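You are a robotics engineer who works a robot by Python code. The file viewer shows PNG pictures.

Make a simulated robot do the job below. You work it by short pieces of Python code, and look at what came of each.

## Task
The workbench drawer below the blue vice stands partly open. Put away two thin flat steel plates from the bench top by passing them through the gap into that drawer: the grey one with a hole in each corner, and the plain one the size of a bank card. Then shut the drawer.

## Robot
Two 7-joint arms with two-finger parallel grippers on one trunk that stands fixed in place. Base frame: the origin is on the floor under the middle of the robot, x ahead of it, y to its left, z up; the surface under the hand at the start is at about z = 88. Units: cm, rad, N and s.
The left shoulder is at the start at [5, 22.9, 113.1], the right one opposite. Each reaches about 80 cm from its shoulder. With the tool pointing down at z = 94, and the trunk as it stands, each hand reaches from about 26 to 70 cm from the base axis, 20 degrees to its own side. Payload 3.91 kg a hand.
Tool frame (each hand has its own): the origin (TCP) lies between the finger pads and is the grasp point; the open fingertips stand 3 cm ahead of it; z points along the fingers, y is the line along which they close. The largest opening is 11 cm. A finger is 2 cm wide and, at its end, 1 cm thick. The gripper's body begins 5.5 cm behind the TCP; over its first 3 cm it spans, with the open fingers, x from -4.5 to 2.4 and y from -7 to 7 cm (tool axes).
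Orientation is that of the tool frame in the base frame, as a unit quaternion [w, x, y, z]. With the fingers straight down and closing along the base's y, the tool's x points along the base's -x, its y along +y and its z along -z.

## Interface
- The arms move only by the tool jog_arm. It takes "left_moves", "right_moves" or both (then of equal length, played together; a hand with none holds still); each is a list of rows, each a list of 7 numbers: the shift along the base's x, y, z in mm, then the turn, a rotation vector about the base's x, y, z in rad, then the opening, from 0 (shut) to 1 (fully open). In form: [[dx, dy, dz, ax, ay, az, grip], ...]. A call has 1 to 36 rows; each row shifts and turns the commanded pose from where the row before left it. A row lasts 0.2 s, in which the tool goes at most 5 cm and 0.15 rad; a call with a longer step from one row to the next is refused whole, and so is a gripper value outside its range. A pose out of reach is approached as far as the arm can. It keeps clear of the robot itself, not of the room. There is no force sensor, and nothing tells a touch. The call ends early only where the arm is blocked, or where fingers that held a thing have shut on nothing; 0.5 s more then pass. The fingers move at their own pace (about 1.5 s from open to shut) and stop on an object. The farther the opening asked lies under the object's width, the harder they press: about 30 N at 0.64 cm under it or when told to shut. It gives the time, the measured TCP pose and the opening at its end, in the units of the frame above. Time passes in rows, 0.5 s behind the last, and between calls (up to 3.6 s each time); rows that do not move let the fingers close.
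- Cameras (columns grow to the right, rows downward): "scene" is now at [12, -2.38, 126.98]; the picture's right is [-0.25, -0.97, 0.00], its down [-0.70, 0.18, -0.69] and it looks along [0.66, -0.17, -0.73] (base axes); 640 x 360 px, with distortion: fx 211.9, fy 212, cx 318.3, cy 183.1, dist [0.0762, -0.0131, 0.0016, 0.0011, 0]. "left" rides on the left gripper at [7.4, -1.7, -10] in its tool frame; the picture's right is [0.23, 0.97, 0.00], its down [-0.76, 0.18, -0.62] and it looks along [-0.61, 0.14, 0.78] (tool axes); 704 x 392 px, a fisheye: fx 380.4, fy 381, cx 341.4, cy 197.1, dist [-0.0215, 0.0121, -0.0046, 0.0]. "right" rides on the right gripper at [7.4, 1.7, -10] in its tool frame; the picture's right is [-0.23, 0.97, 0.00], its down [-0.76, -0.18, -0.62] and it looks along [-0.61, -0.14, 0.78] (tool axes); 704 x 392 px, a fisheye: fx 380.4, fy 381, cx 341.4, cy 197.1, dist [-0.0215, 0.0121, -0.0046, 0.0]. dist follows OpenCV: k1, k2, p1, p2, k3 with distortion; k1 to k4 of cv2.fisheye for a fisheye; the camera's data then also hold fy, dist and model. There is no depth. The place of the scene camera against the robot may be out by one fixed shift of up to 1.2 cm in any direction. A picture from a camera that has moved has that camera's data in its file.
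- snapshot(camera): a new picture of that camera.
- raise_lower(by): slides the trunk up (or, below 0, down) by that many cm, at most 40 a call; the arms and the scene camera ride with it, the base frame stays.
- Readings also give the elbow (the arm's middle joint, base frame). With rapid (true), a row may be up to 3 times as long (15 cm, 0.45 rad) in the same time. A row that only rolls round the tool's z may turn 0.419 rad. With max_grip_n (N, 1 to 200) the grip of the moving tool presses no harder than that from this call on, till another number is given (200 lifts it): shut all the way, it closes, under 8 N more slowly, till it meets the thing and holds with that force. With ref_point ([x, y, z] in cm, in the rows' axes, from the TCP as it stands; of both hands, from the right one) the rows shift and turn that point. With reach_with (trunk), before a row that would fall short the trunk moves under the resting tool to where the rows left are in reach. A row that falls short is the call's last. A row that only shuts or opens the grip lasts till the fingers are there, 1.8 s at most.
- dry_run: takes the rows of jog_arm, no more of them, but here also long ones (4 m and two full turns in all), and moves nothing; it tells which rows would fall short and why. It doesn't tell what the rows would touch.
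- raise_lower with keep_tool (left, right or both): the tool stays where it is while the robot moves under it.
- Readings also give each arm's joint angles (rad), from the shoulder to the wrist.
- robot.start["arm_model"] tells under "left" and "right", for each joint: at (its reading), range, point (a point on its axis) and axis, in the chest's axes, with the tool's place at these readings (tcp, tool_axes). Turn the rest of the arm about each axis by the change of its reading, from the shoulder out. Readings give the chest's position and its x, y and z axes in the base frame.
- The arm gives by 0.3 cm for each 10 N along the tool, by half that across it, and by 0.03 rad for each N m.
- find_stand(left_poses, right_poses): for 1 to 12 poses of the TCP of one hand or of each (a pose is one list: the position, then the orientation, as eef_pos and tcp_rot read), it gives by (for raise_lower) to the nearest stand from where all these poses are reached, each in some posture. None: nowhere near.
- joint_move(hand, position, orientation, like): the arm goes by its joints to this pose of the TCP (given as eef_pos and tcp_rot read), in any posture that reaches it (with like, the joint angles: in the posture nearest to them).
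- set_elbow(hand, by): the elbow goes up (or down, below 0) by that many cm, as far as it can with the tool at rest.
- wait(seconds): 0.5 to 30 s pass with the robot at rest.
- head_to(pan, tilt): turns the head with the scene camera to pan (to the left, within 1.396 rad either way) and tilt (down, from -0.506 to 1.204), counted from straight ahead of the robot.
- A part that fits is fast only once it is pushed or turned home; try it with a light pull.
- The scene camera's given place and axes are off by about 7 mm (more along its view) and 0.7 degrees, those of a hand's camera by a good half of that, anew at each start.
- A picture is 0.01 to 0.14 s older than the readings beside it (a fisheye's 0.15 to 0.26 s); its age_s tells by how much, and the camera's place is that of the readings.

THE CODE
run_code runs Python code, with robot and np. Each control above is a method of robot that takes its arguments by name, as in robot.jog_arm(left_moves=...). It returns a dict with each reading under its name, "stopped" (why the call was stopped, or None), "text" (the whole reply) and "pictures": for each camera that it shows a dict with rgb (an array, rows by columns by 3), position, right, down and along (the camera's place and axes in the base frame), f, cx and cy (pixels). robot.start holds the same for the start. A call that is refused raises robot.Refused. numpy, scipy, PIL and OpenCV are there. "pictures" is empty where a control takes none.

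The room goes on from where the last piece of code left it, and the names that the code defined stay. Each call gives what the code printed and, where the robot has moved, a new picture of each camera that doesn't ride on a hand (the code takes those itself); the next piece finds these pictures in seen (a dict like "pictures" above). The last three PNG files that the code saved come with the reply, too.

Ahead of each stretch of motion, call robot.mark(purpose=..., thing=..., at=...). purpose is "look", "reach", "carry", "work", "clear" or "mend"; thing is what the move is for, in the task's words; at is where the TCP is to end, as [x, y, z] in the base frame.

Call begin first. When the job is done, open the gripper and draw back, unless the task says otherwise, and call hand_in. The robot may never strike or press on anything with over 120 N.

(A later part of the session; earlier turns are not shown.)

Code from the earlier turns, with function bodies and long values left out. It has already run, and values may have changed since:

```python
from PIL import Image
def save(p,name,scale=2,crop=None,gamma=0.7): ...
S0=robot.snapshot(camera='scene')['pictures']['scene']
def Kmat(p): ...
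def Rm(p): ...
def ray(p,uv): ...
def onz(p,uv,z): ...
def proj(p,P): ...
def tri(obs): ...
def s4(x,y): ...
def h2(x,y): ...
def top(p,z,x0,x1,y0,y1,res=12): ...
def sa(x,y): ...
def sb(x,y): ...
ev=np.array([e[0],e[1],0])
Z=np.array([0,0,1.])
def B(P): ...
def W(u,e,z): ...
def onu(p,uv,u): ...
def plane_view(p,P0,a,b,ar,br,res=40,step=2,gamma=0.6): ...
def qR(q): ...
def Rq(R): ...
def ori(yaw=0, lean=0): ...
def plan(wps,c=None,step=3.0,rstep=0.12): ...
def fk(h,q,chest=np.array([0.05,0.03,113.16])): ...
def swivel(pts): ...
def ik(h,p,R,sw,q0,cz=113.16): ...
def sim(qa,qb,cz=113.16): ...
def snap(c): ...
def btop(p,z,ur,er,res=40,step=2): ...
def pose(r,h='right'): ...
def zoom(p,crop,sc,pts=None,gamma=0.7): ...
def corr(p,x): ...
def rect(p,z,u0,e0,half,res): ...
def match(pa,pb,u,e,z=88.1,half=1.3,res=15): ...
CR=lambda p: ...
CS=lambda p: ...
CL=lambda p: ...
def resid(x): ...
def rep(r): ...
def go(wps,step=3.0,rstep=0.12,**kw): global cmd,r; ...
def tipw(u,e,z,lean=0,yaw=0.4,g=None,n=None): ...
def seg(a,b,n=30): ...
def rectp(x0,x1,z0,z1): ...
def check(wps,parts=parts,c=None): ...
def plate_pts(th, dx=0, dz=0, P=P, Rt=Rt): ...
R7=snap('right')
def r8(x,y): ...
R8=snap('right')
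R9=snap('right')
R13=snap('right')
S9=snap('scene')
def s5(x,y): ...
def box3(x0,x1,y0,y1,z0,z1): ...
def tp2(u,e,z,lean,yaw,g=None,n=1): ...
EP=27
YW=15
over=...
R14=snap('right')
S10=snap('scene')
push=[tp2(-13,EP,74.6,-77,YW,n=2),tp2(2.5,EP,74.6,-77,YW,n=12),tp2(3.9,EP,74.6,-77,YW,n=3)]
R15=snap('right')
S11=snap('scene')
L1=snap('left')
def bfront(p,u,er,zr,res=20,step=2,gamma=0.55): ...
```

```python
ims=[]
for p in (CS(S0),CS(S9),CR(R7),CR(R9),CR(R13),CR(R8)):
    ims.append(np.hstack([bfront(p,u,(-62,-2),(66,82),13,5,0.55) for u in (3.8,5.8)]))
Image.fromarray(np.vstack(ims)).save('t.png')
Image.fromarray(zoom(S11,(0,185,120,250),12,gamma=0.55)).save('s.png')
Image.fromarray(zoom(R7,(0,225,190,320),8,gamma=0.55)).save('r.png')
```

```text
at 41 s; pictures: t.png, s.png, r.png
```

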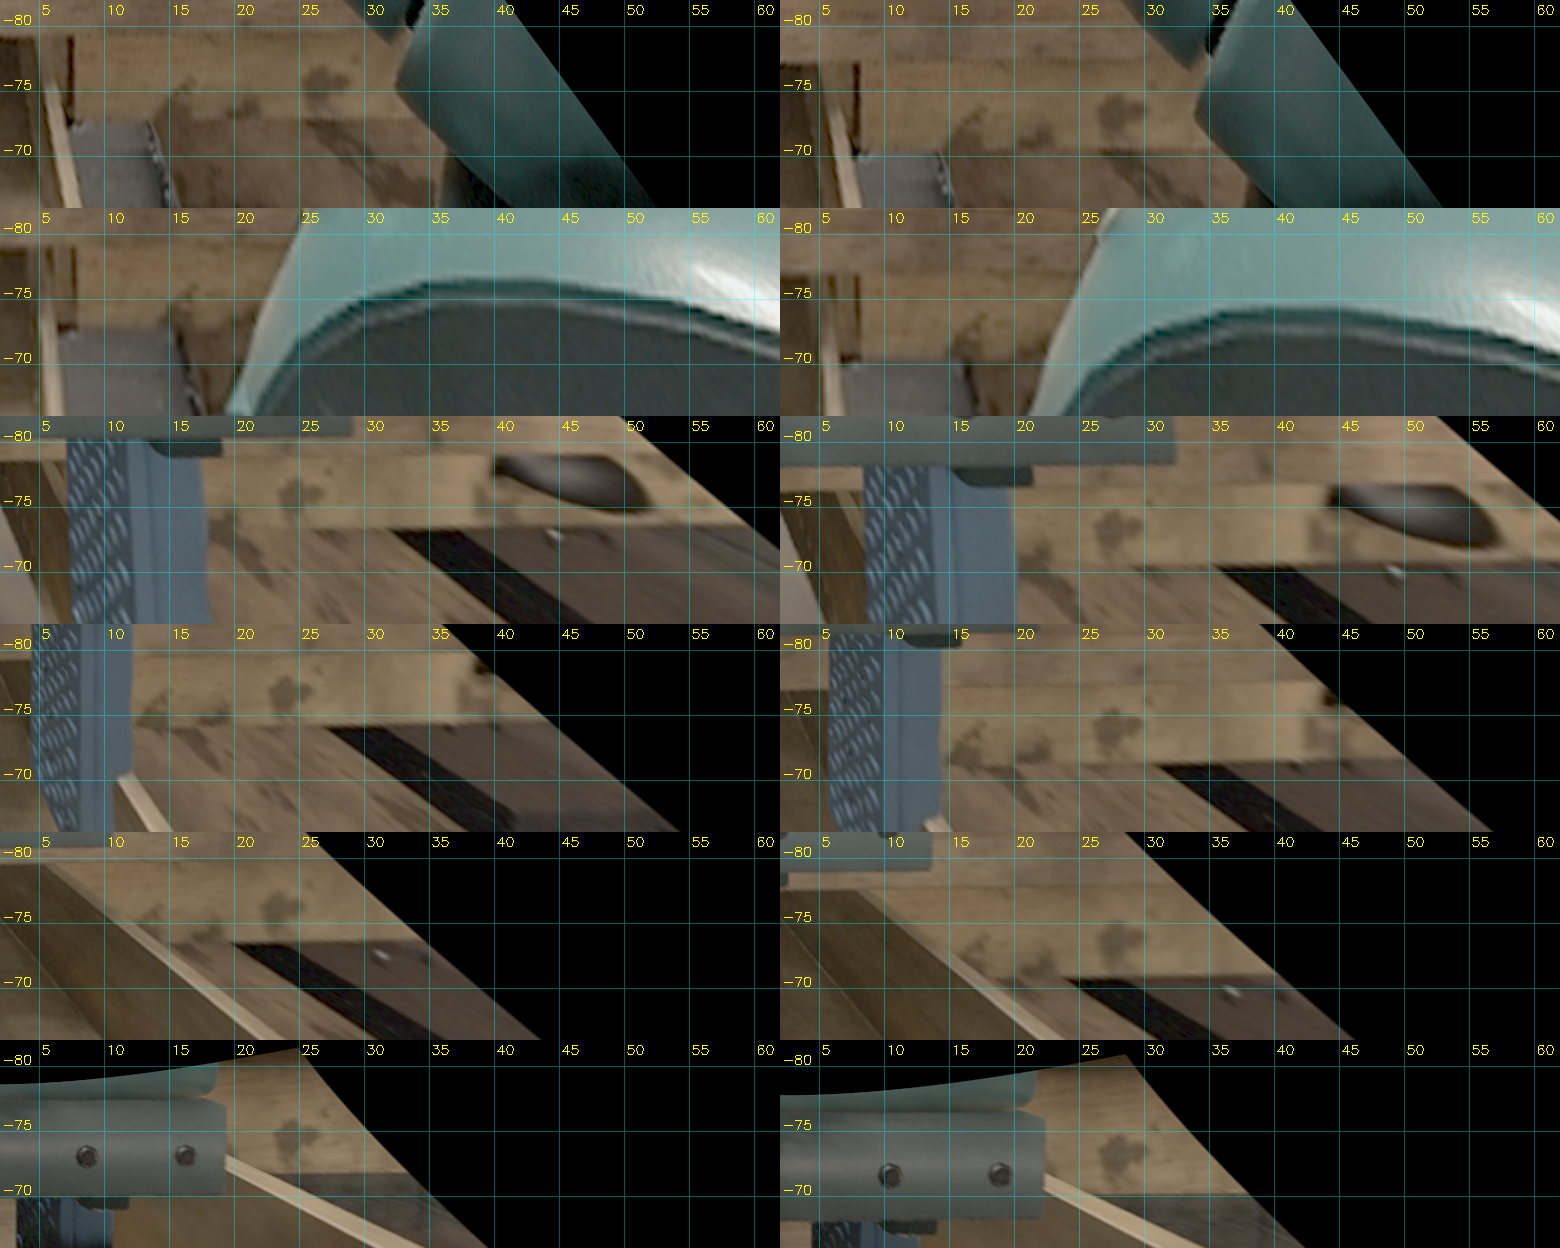

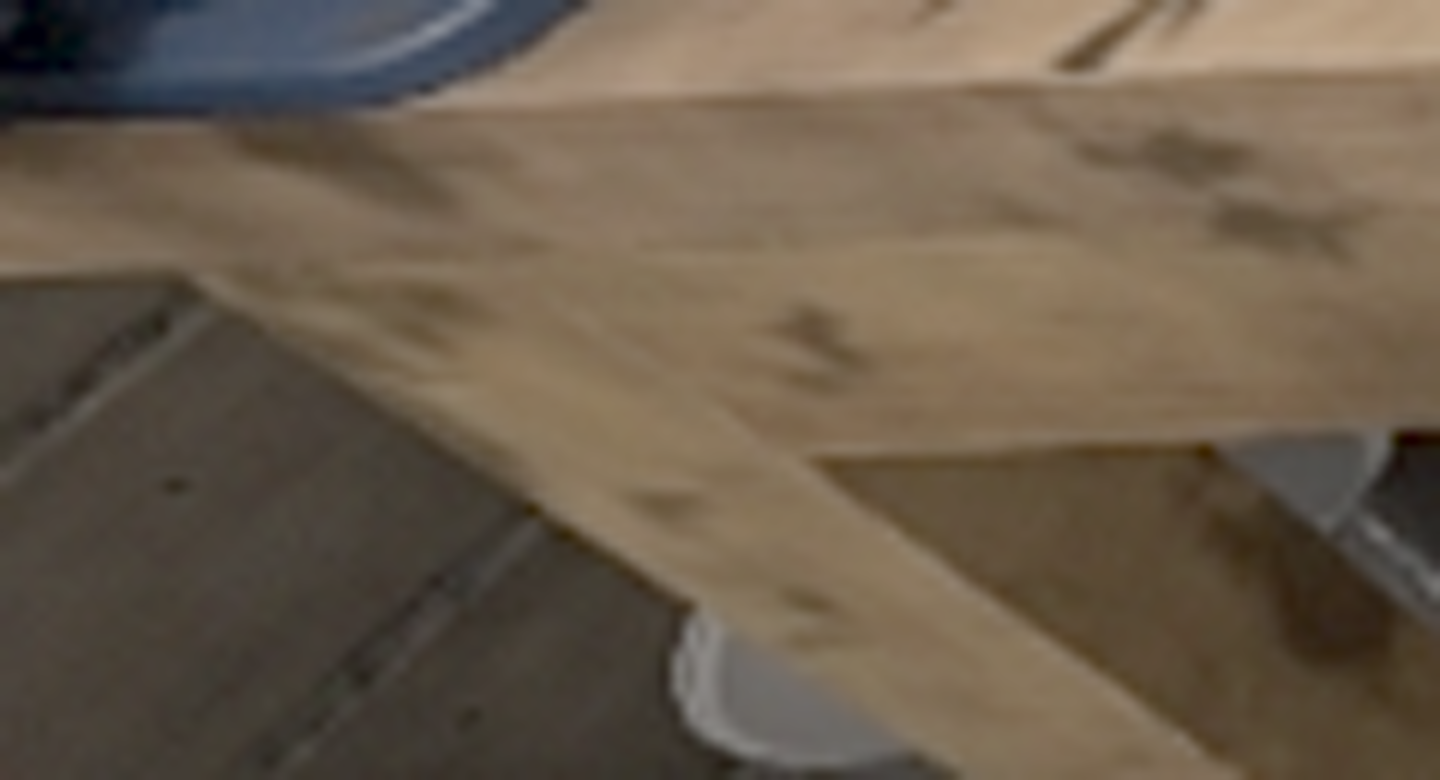

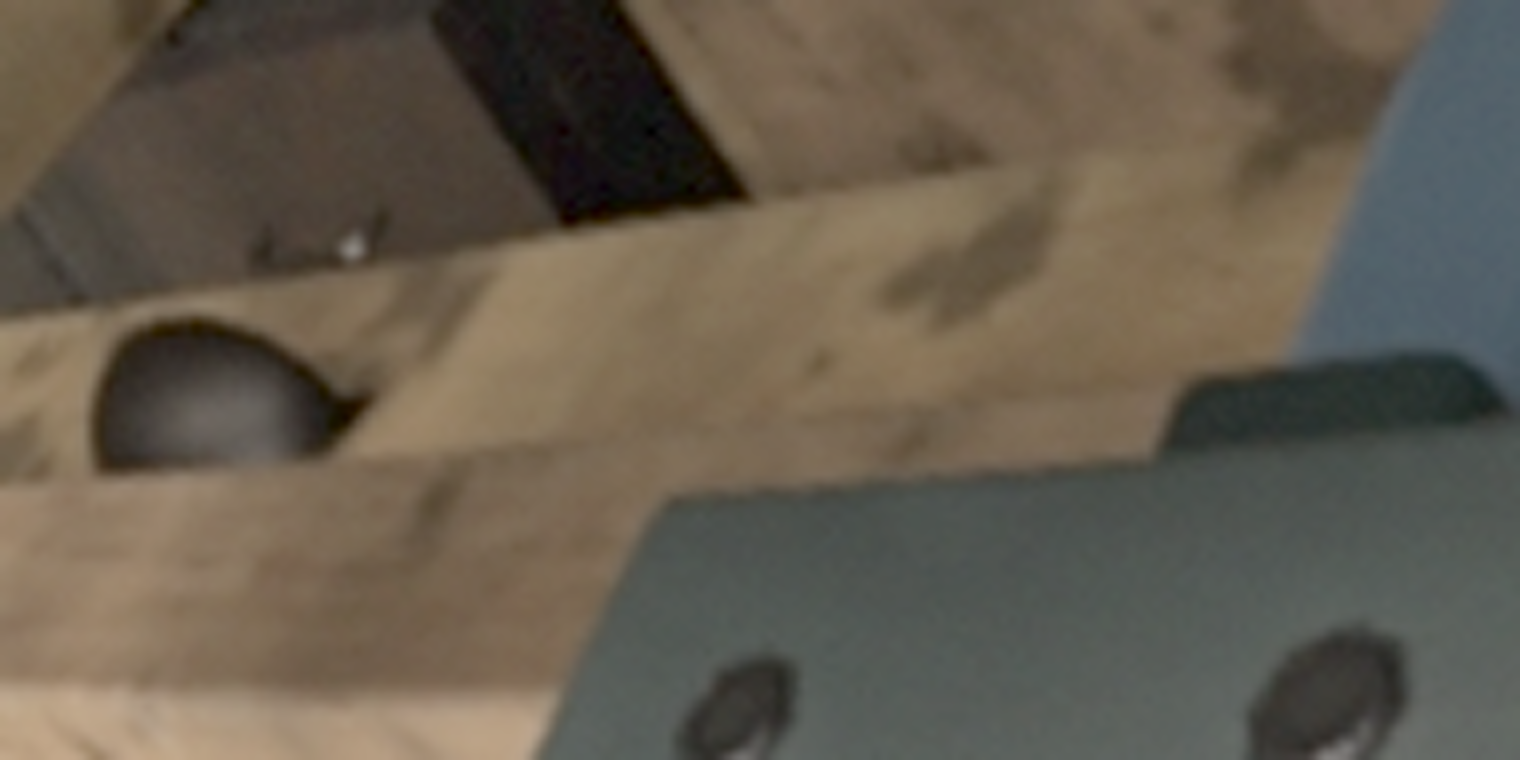

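```python
go([tp2(4.6,EP,74.6,-77,YW,n=2)])
```

```text
stopped None t 41.7 B [ 1.14 26.28 75.31] cmd [ 1.78 26.24 75.27] rot err [-0.2   0.03  0.24] w 0.0 q [1.159, 0.26, -2.121, 1.185, 0.024, -1.475, 2.3] elbow [32.31, -29.36, 100.3] chest 113.12
at 42 s; pictures: scene
```

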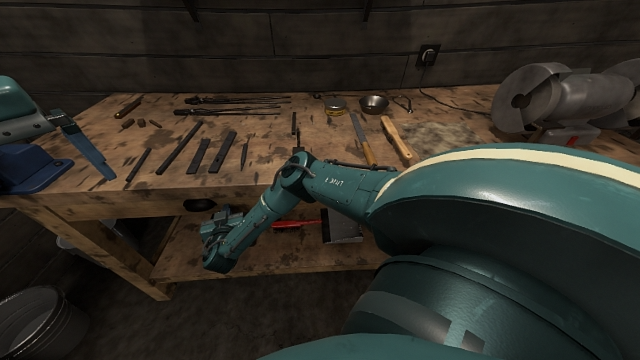

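```python
go([tp2(6.4,EP,74.6,-77,YW,n=4)])
R16=snap('right'); save(R16,'r.png',2,gamma=0.5)
S12=snap('scene')
Image.fromarray(np.vstack([bfront(CS(S12),5.6,(-25,90),(62,86),13,5),bfront(CS(S9),5.6,(-25,90),(62,86),13,5)])).save('t.png')
```

```text
stopped None t 42.8 B [ 2.1  26.31 75.39] cmd [ 3.58 26.24 75.27] rot err [-0.12  0.07  0.31] w 0.0 q [1.161, 0.269, -2.114, 1.162, 0.019, -1.438, 2.297] elbow [32.16, -29.28, 100.25] chest 113.03
at 43 s; pictures: scene, r.png, t.png
```

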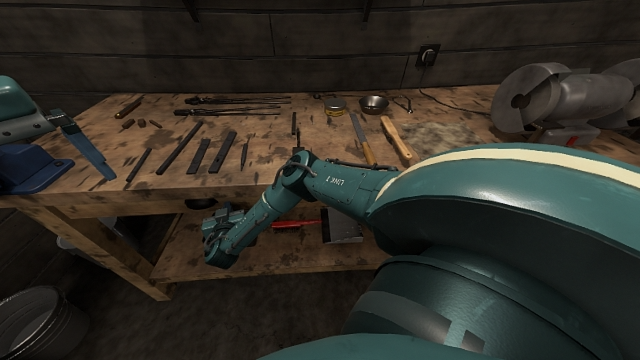

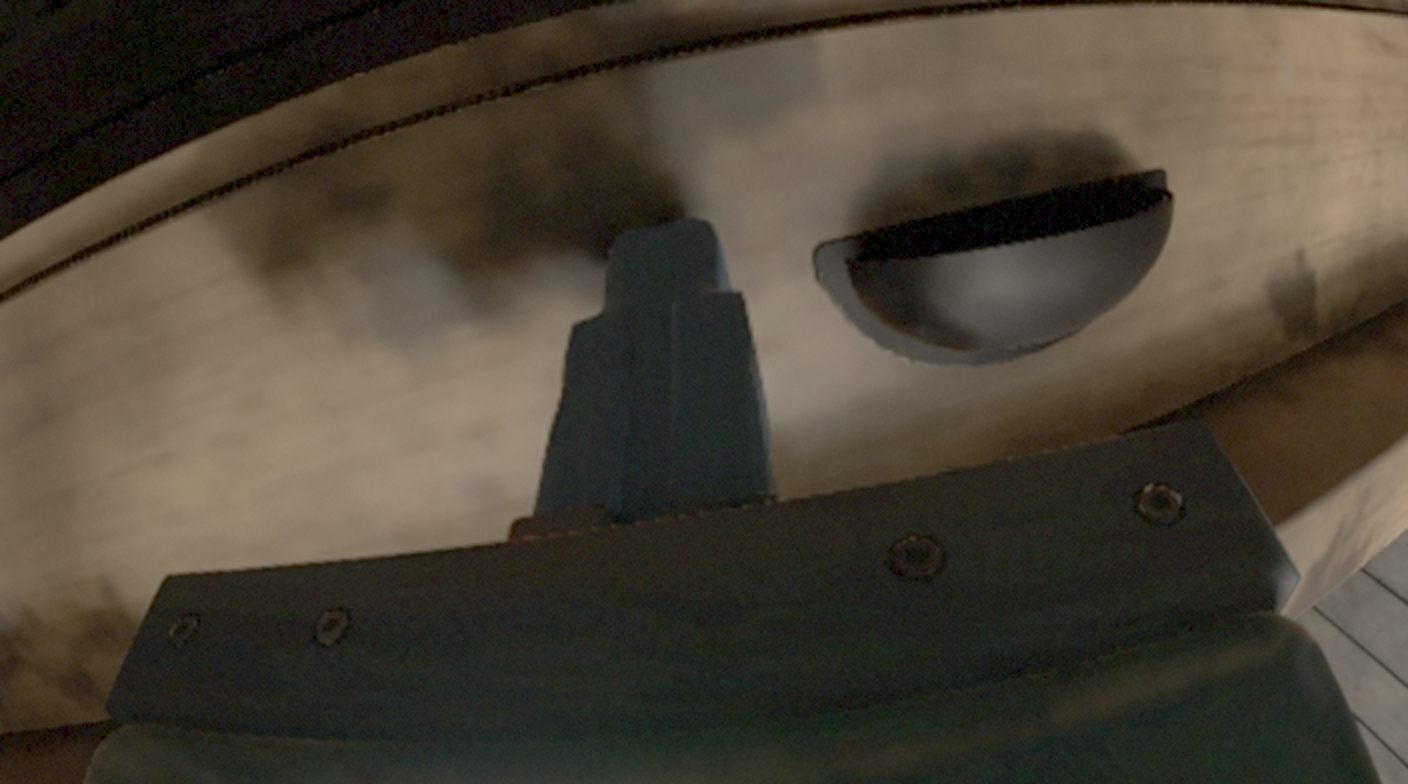

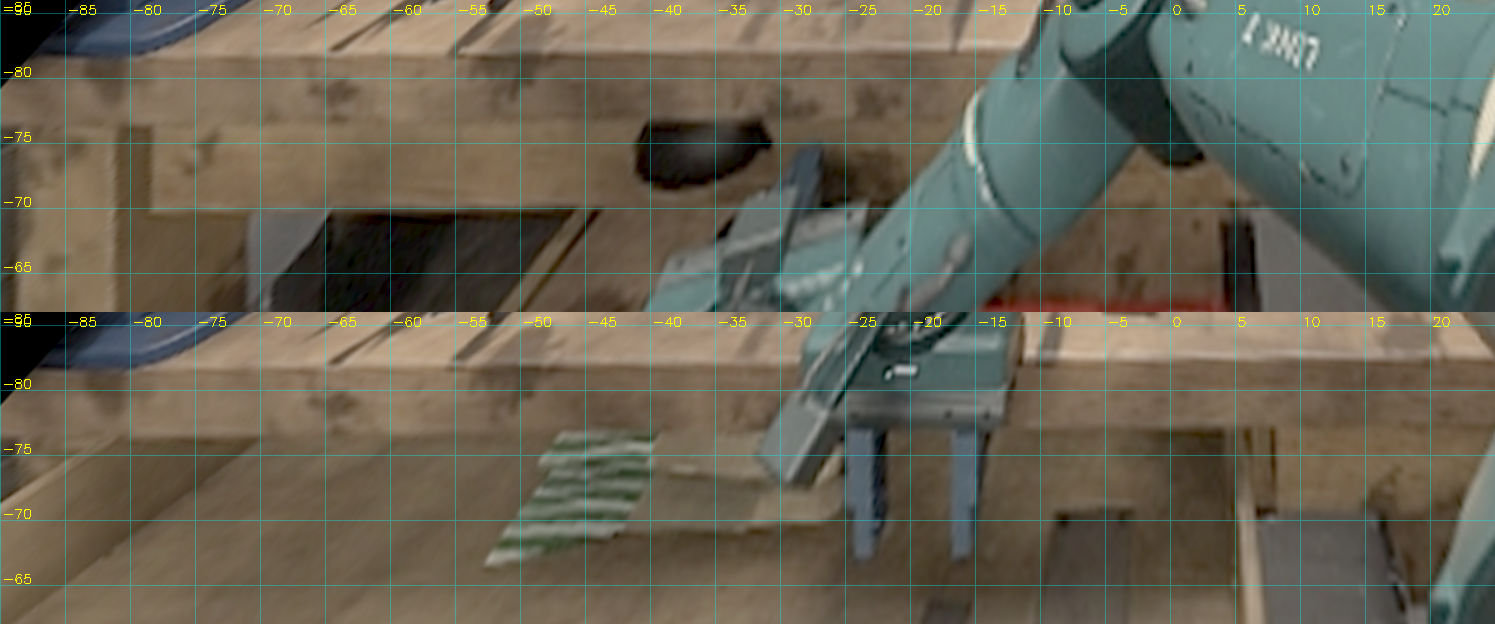

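```python
back=[tp2(4,EP,74.6,-77,YW),tp2(0,26.2,74.7,-77,YW,n=2),tp2(-11,20,77,-73,8,g=1.0,n=5)]
print(robot.dry_run(right_moves=plan(back)[0])['text'])
robot.mark(purpose='clear',thing='workbench drawer below the blue vice',at=[float(v) for v in back[-1][0]])
go(back)
R17=snap('right'); save(R17,'r.png',2,gamma=0.55)
S13=snap('scene'); save(S13,'s.png',2.5,gamma=0.6)
Image.fromarray(np.vstack([bfront(CS(S13),5.6,(-25,90),(62,86),13,5),bfront(CS(S12),5.6,(-25,90),(62,86),13,5),bfront(CR(R17),5.6,(-25,90),(62,86),13,5)])).save('t.png')
```

```text
every row is in reach
stopped None t 44.8 B [-13.8   19.39  77.87] cmd [-13.84  19.6   77.88] rot err [ 0.18 -0.08 -0.06] w 11.0 q [1.251, 0.138, -2.262, 1.674, 0.368, -2.009, 2.569] elbow [33.88, -25.5, 102.19] chest 113.19
at 45 s; pictures: scene, r.png, s.png, t.png
```

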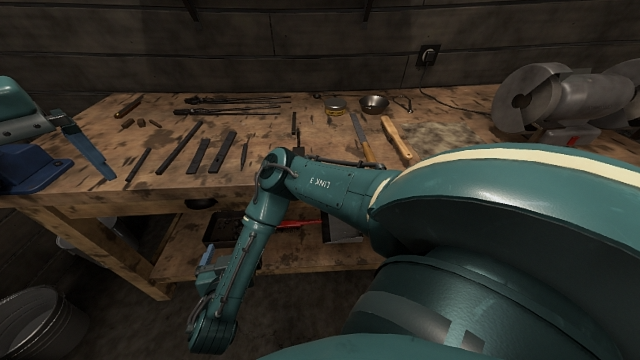

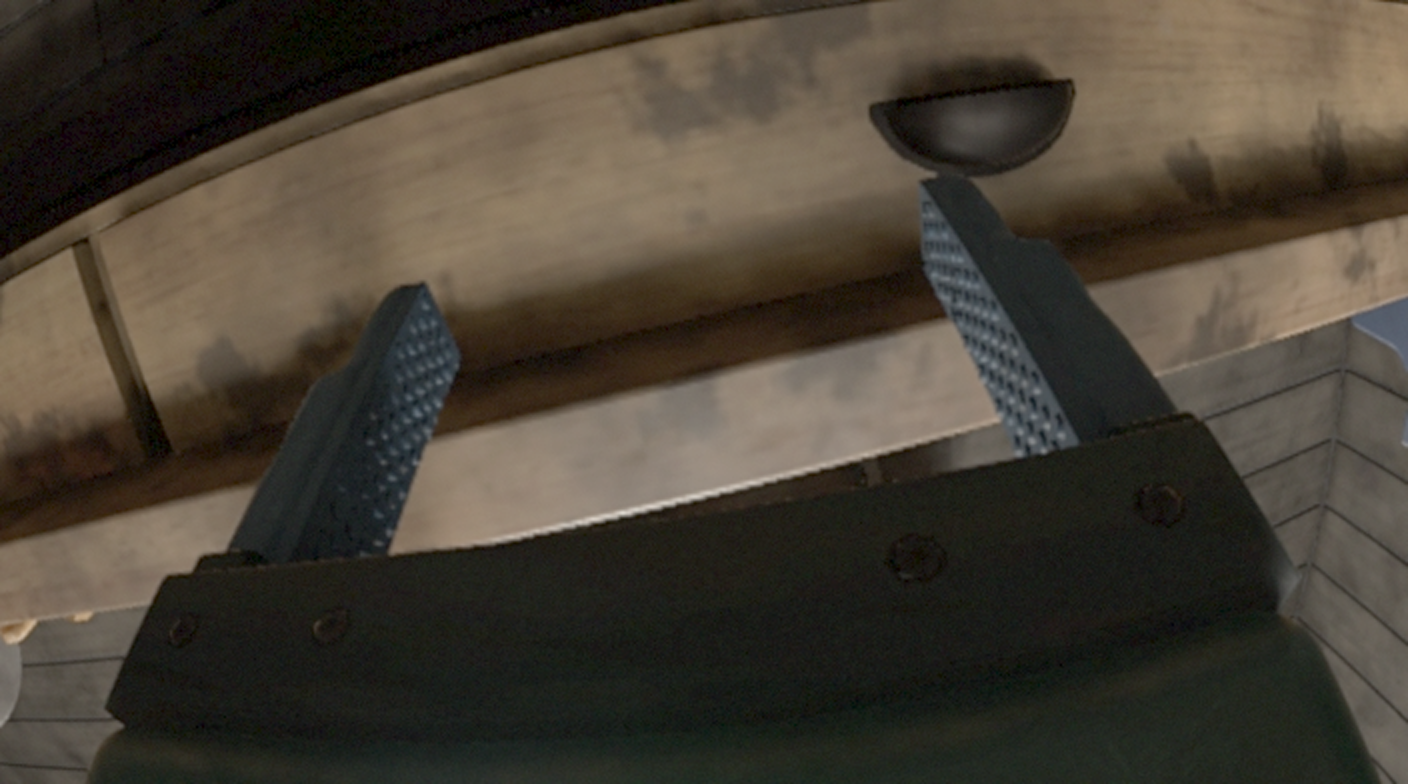

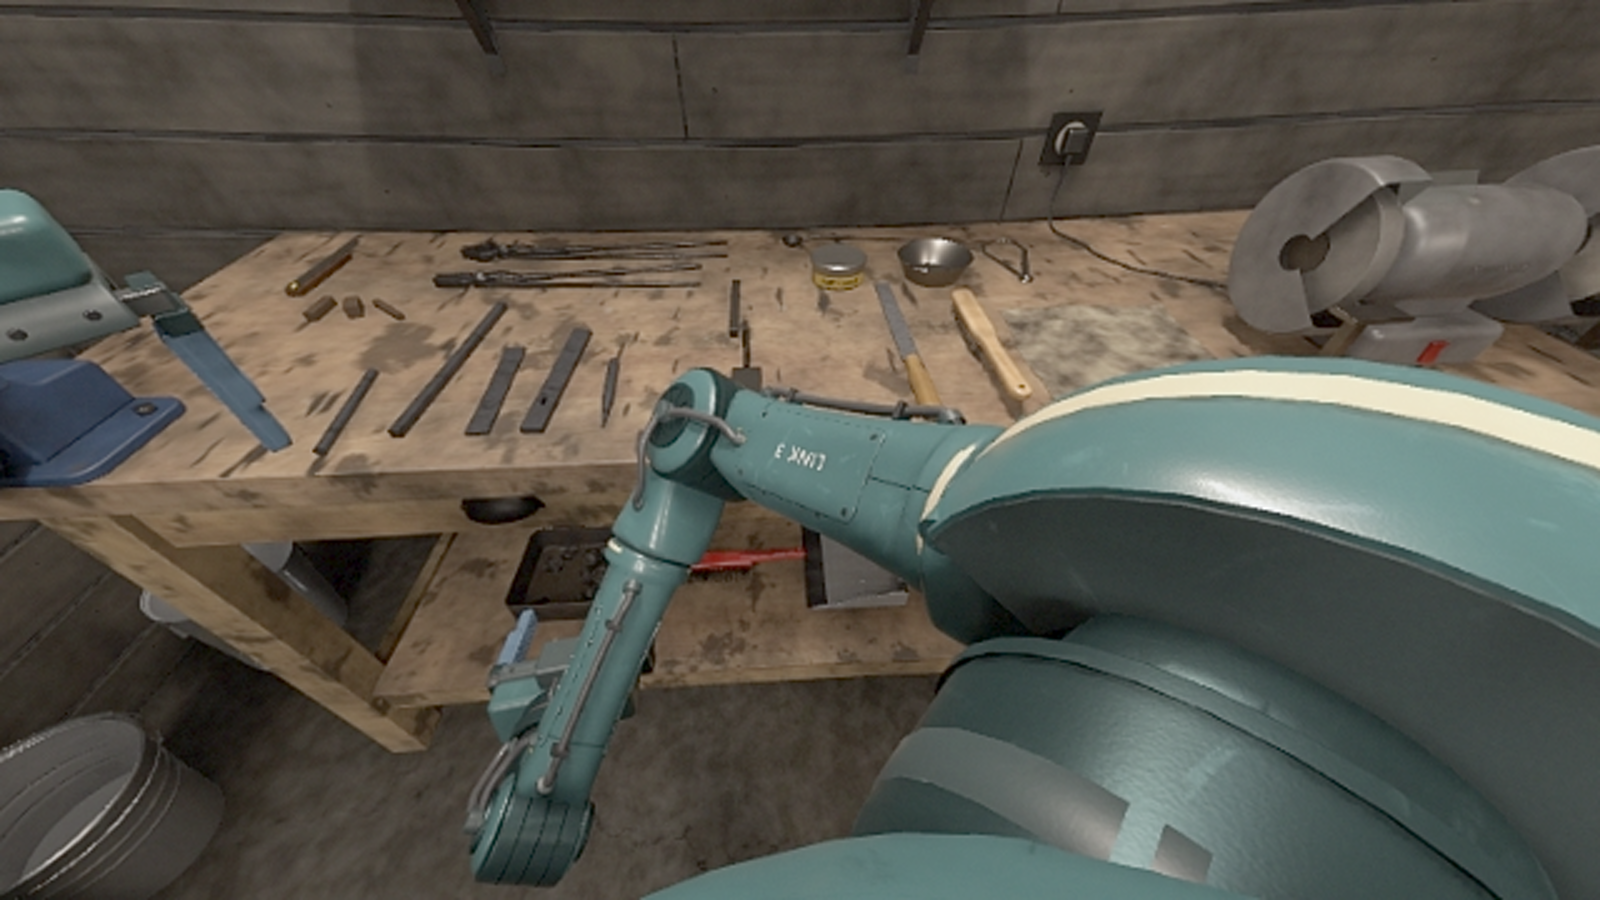

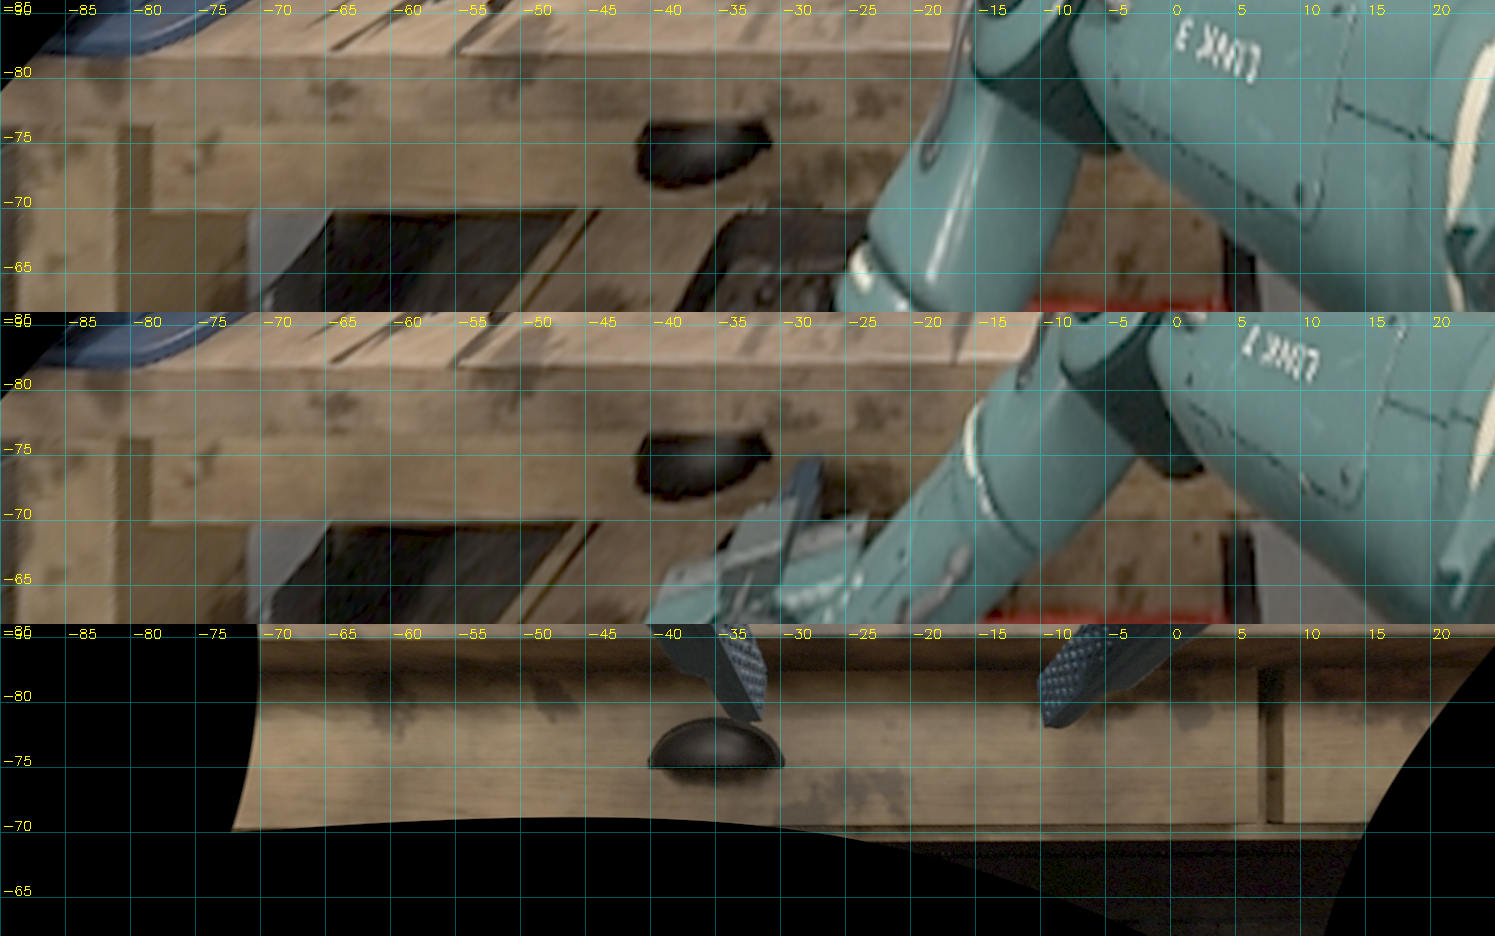

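Request:
hand_in()

```text
Handed in.
```

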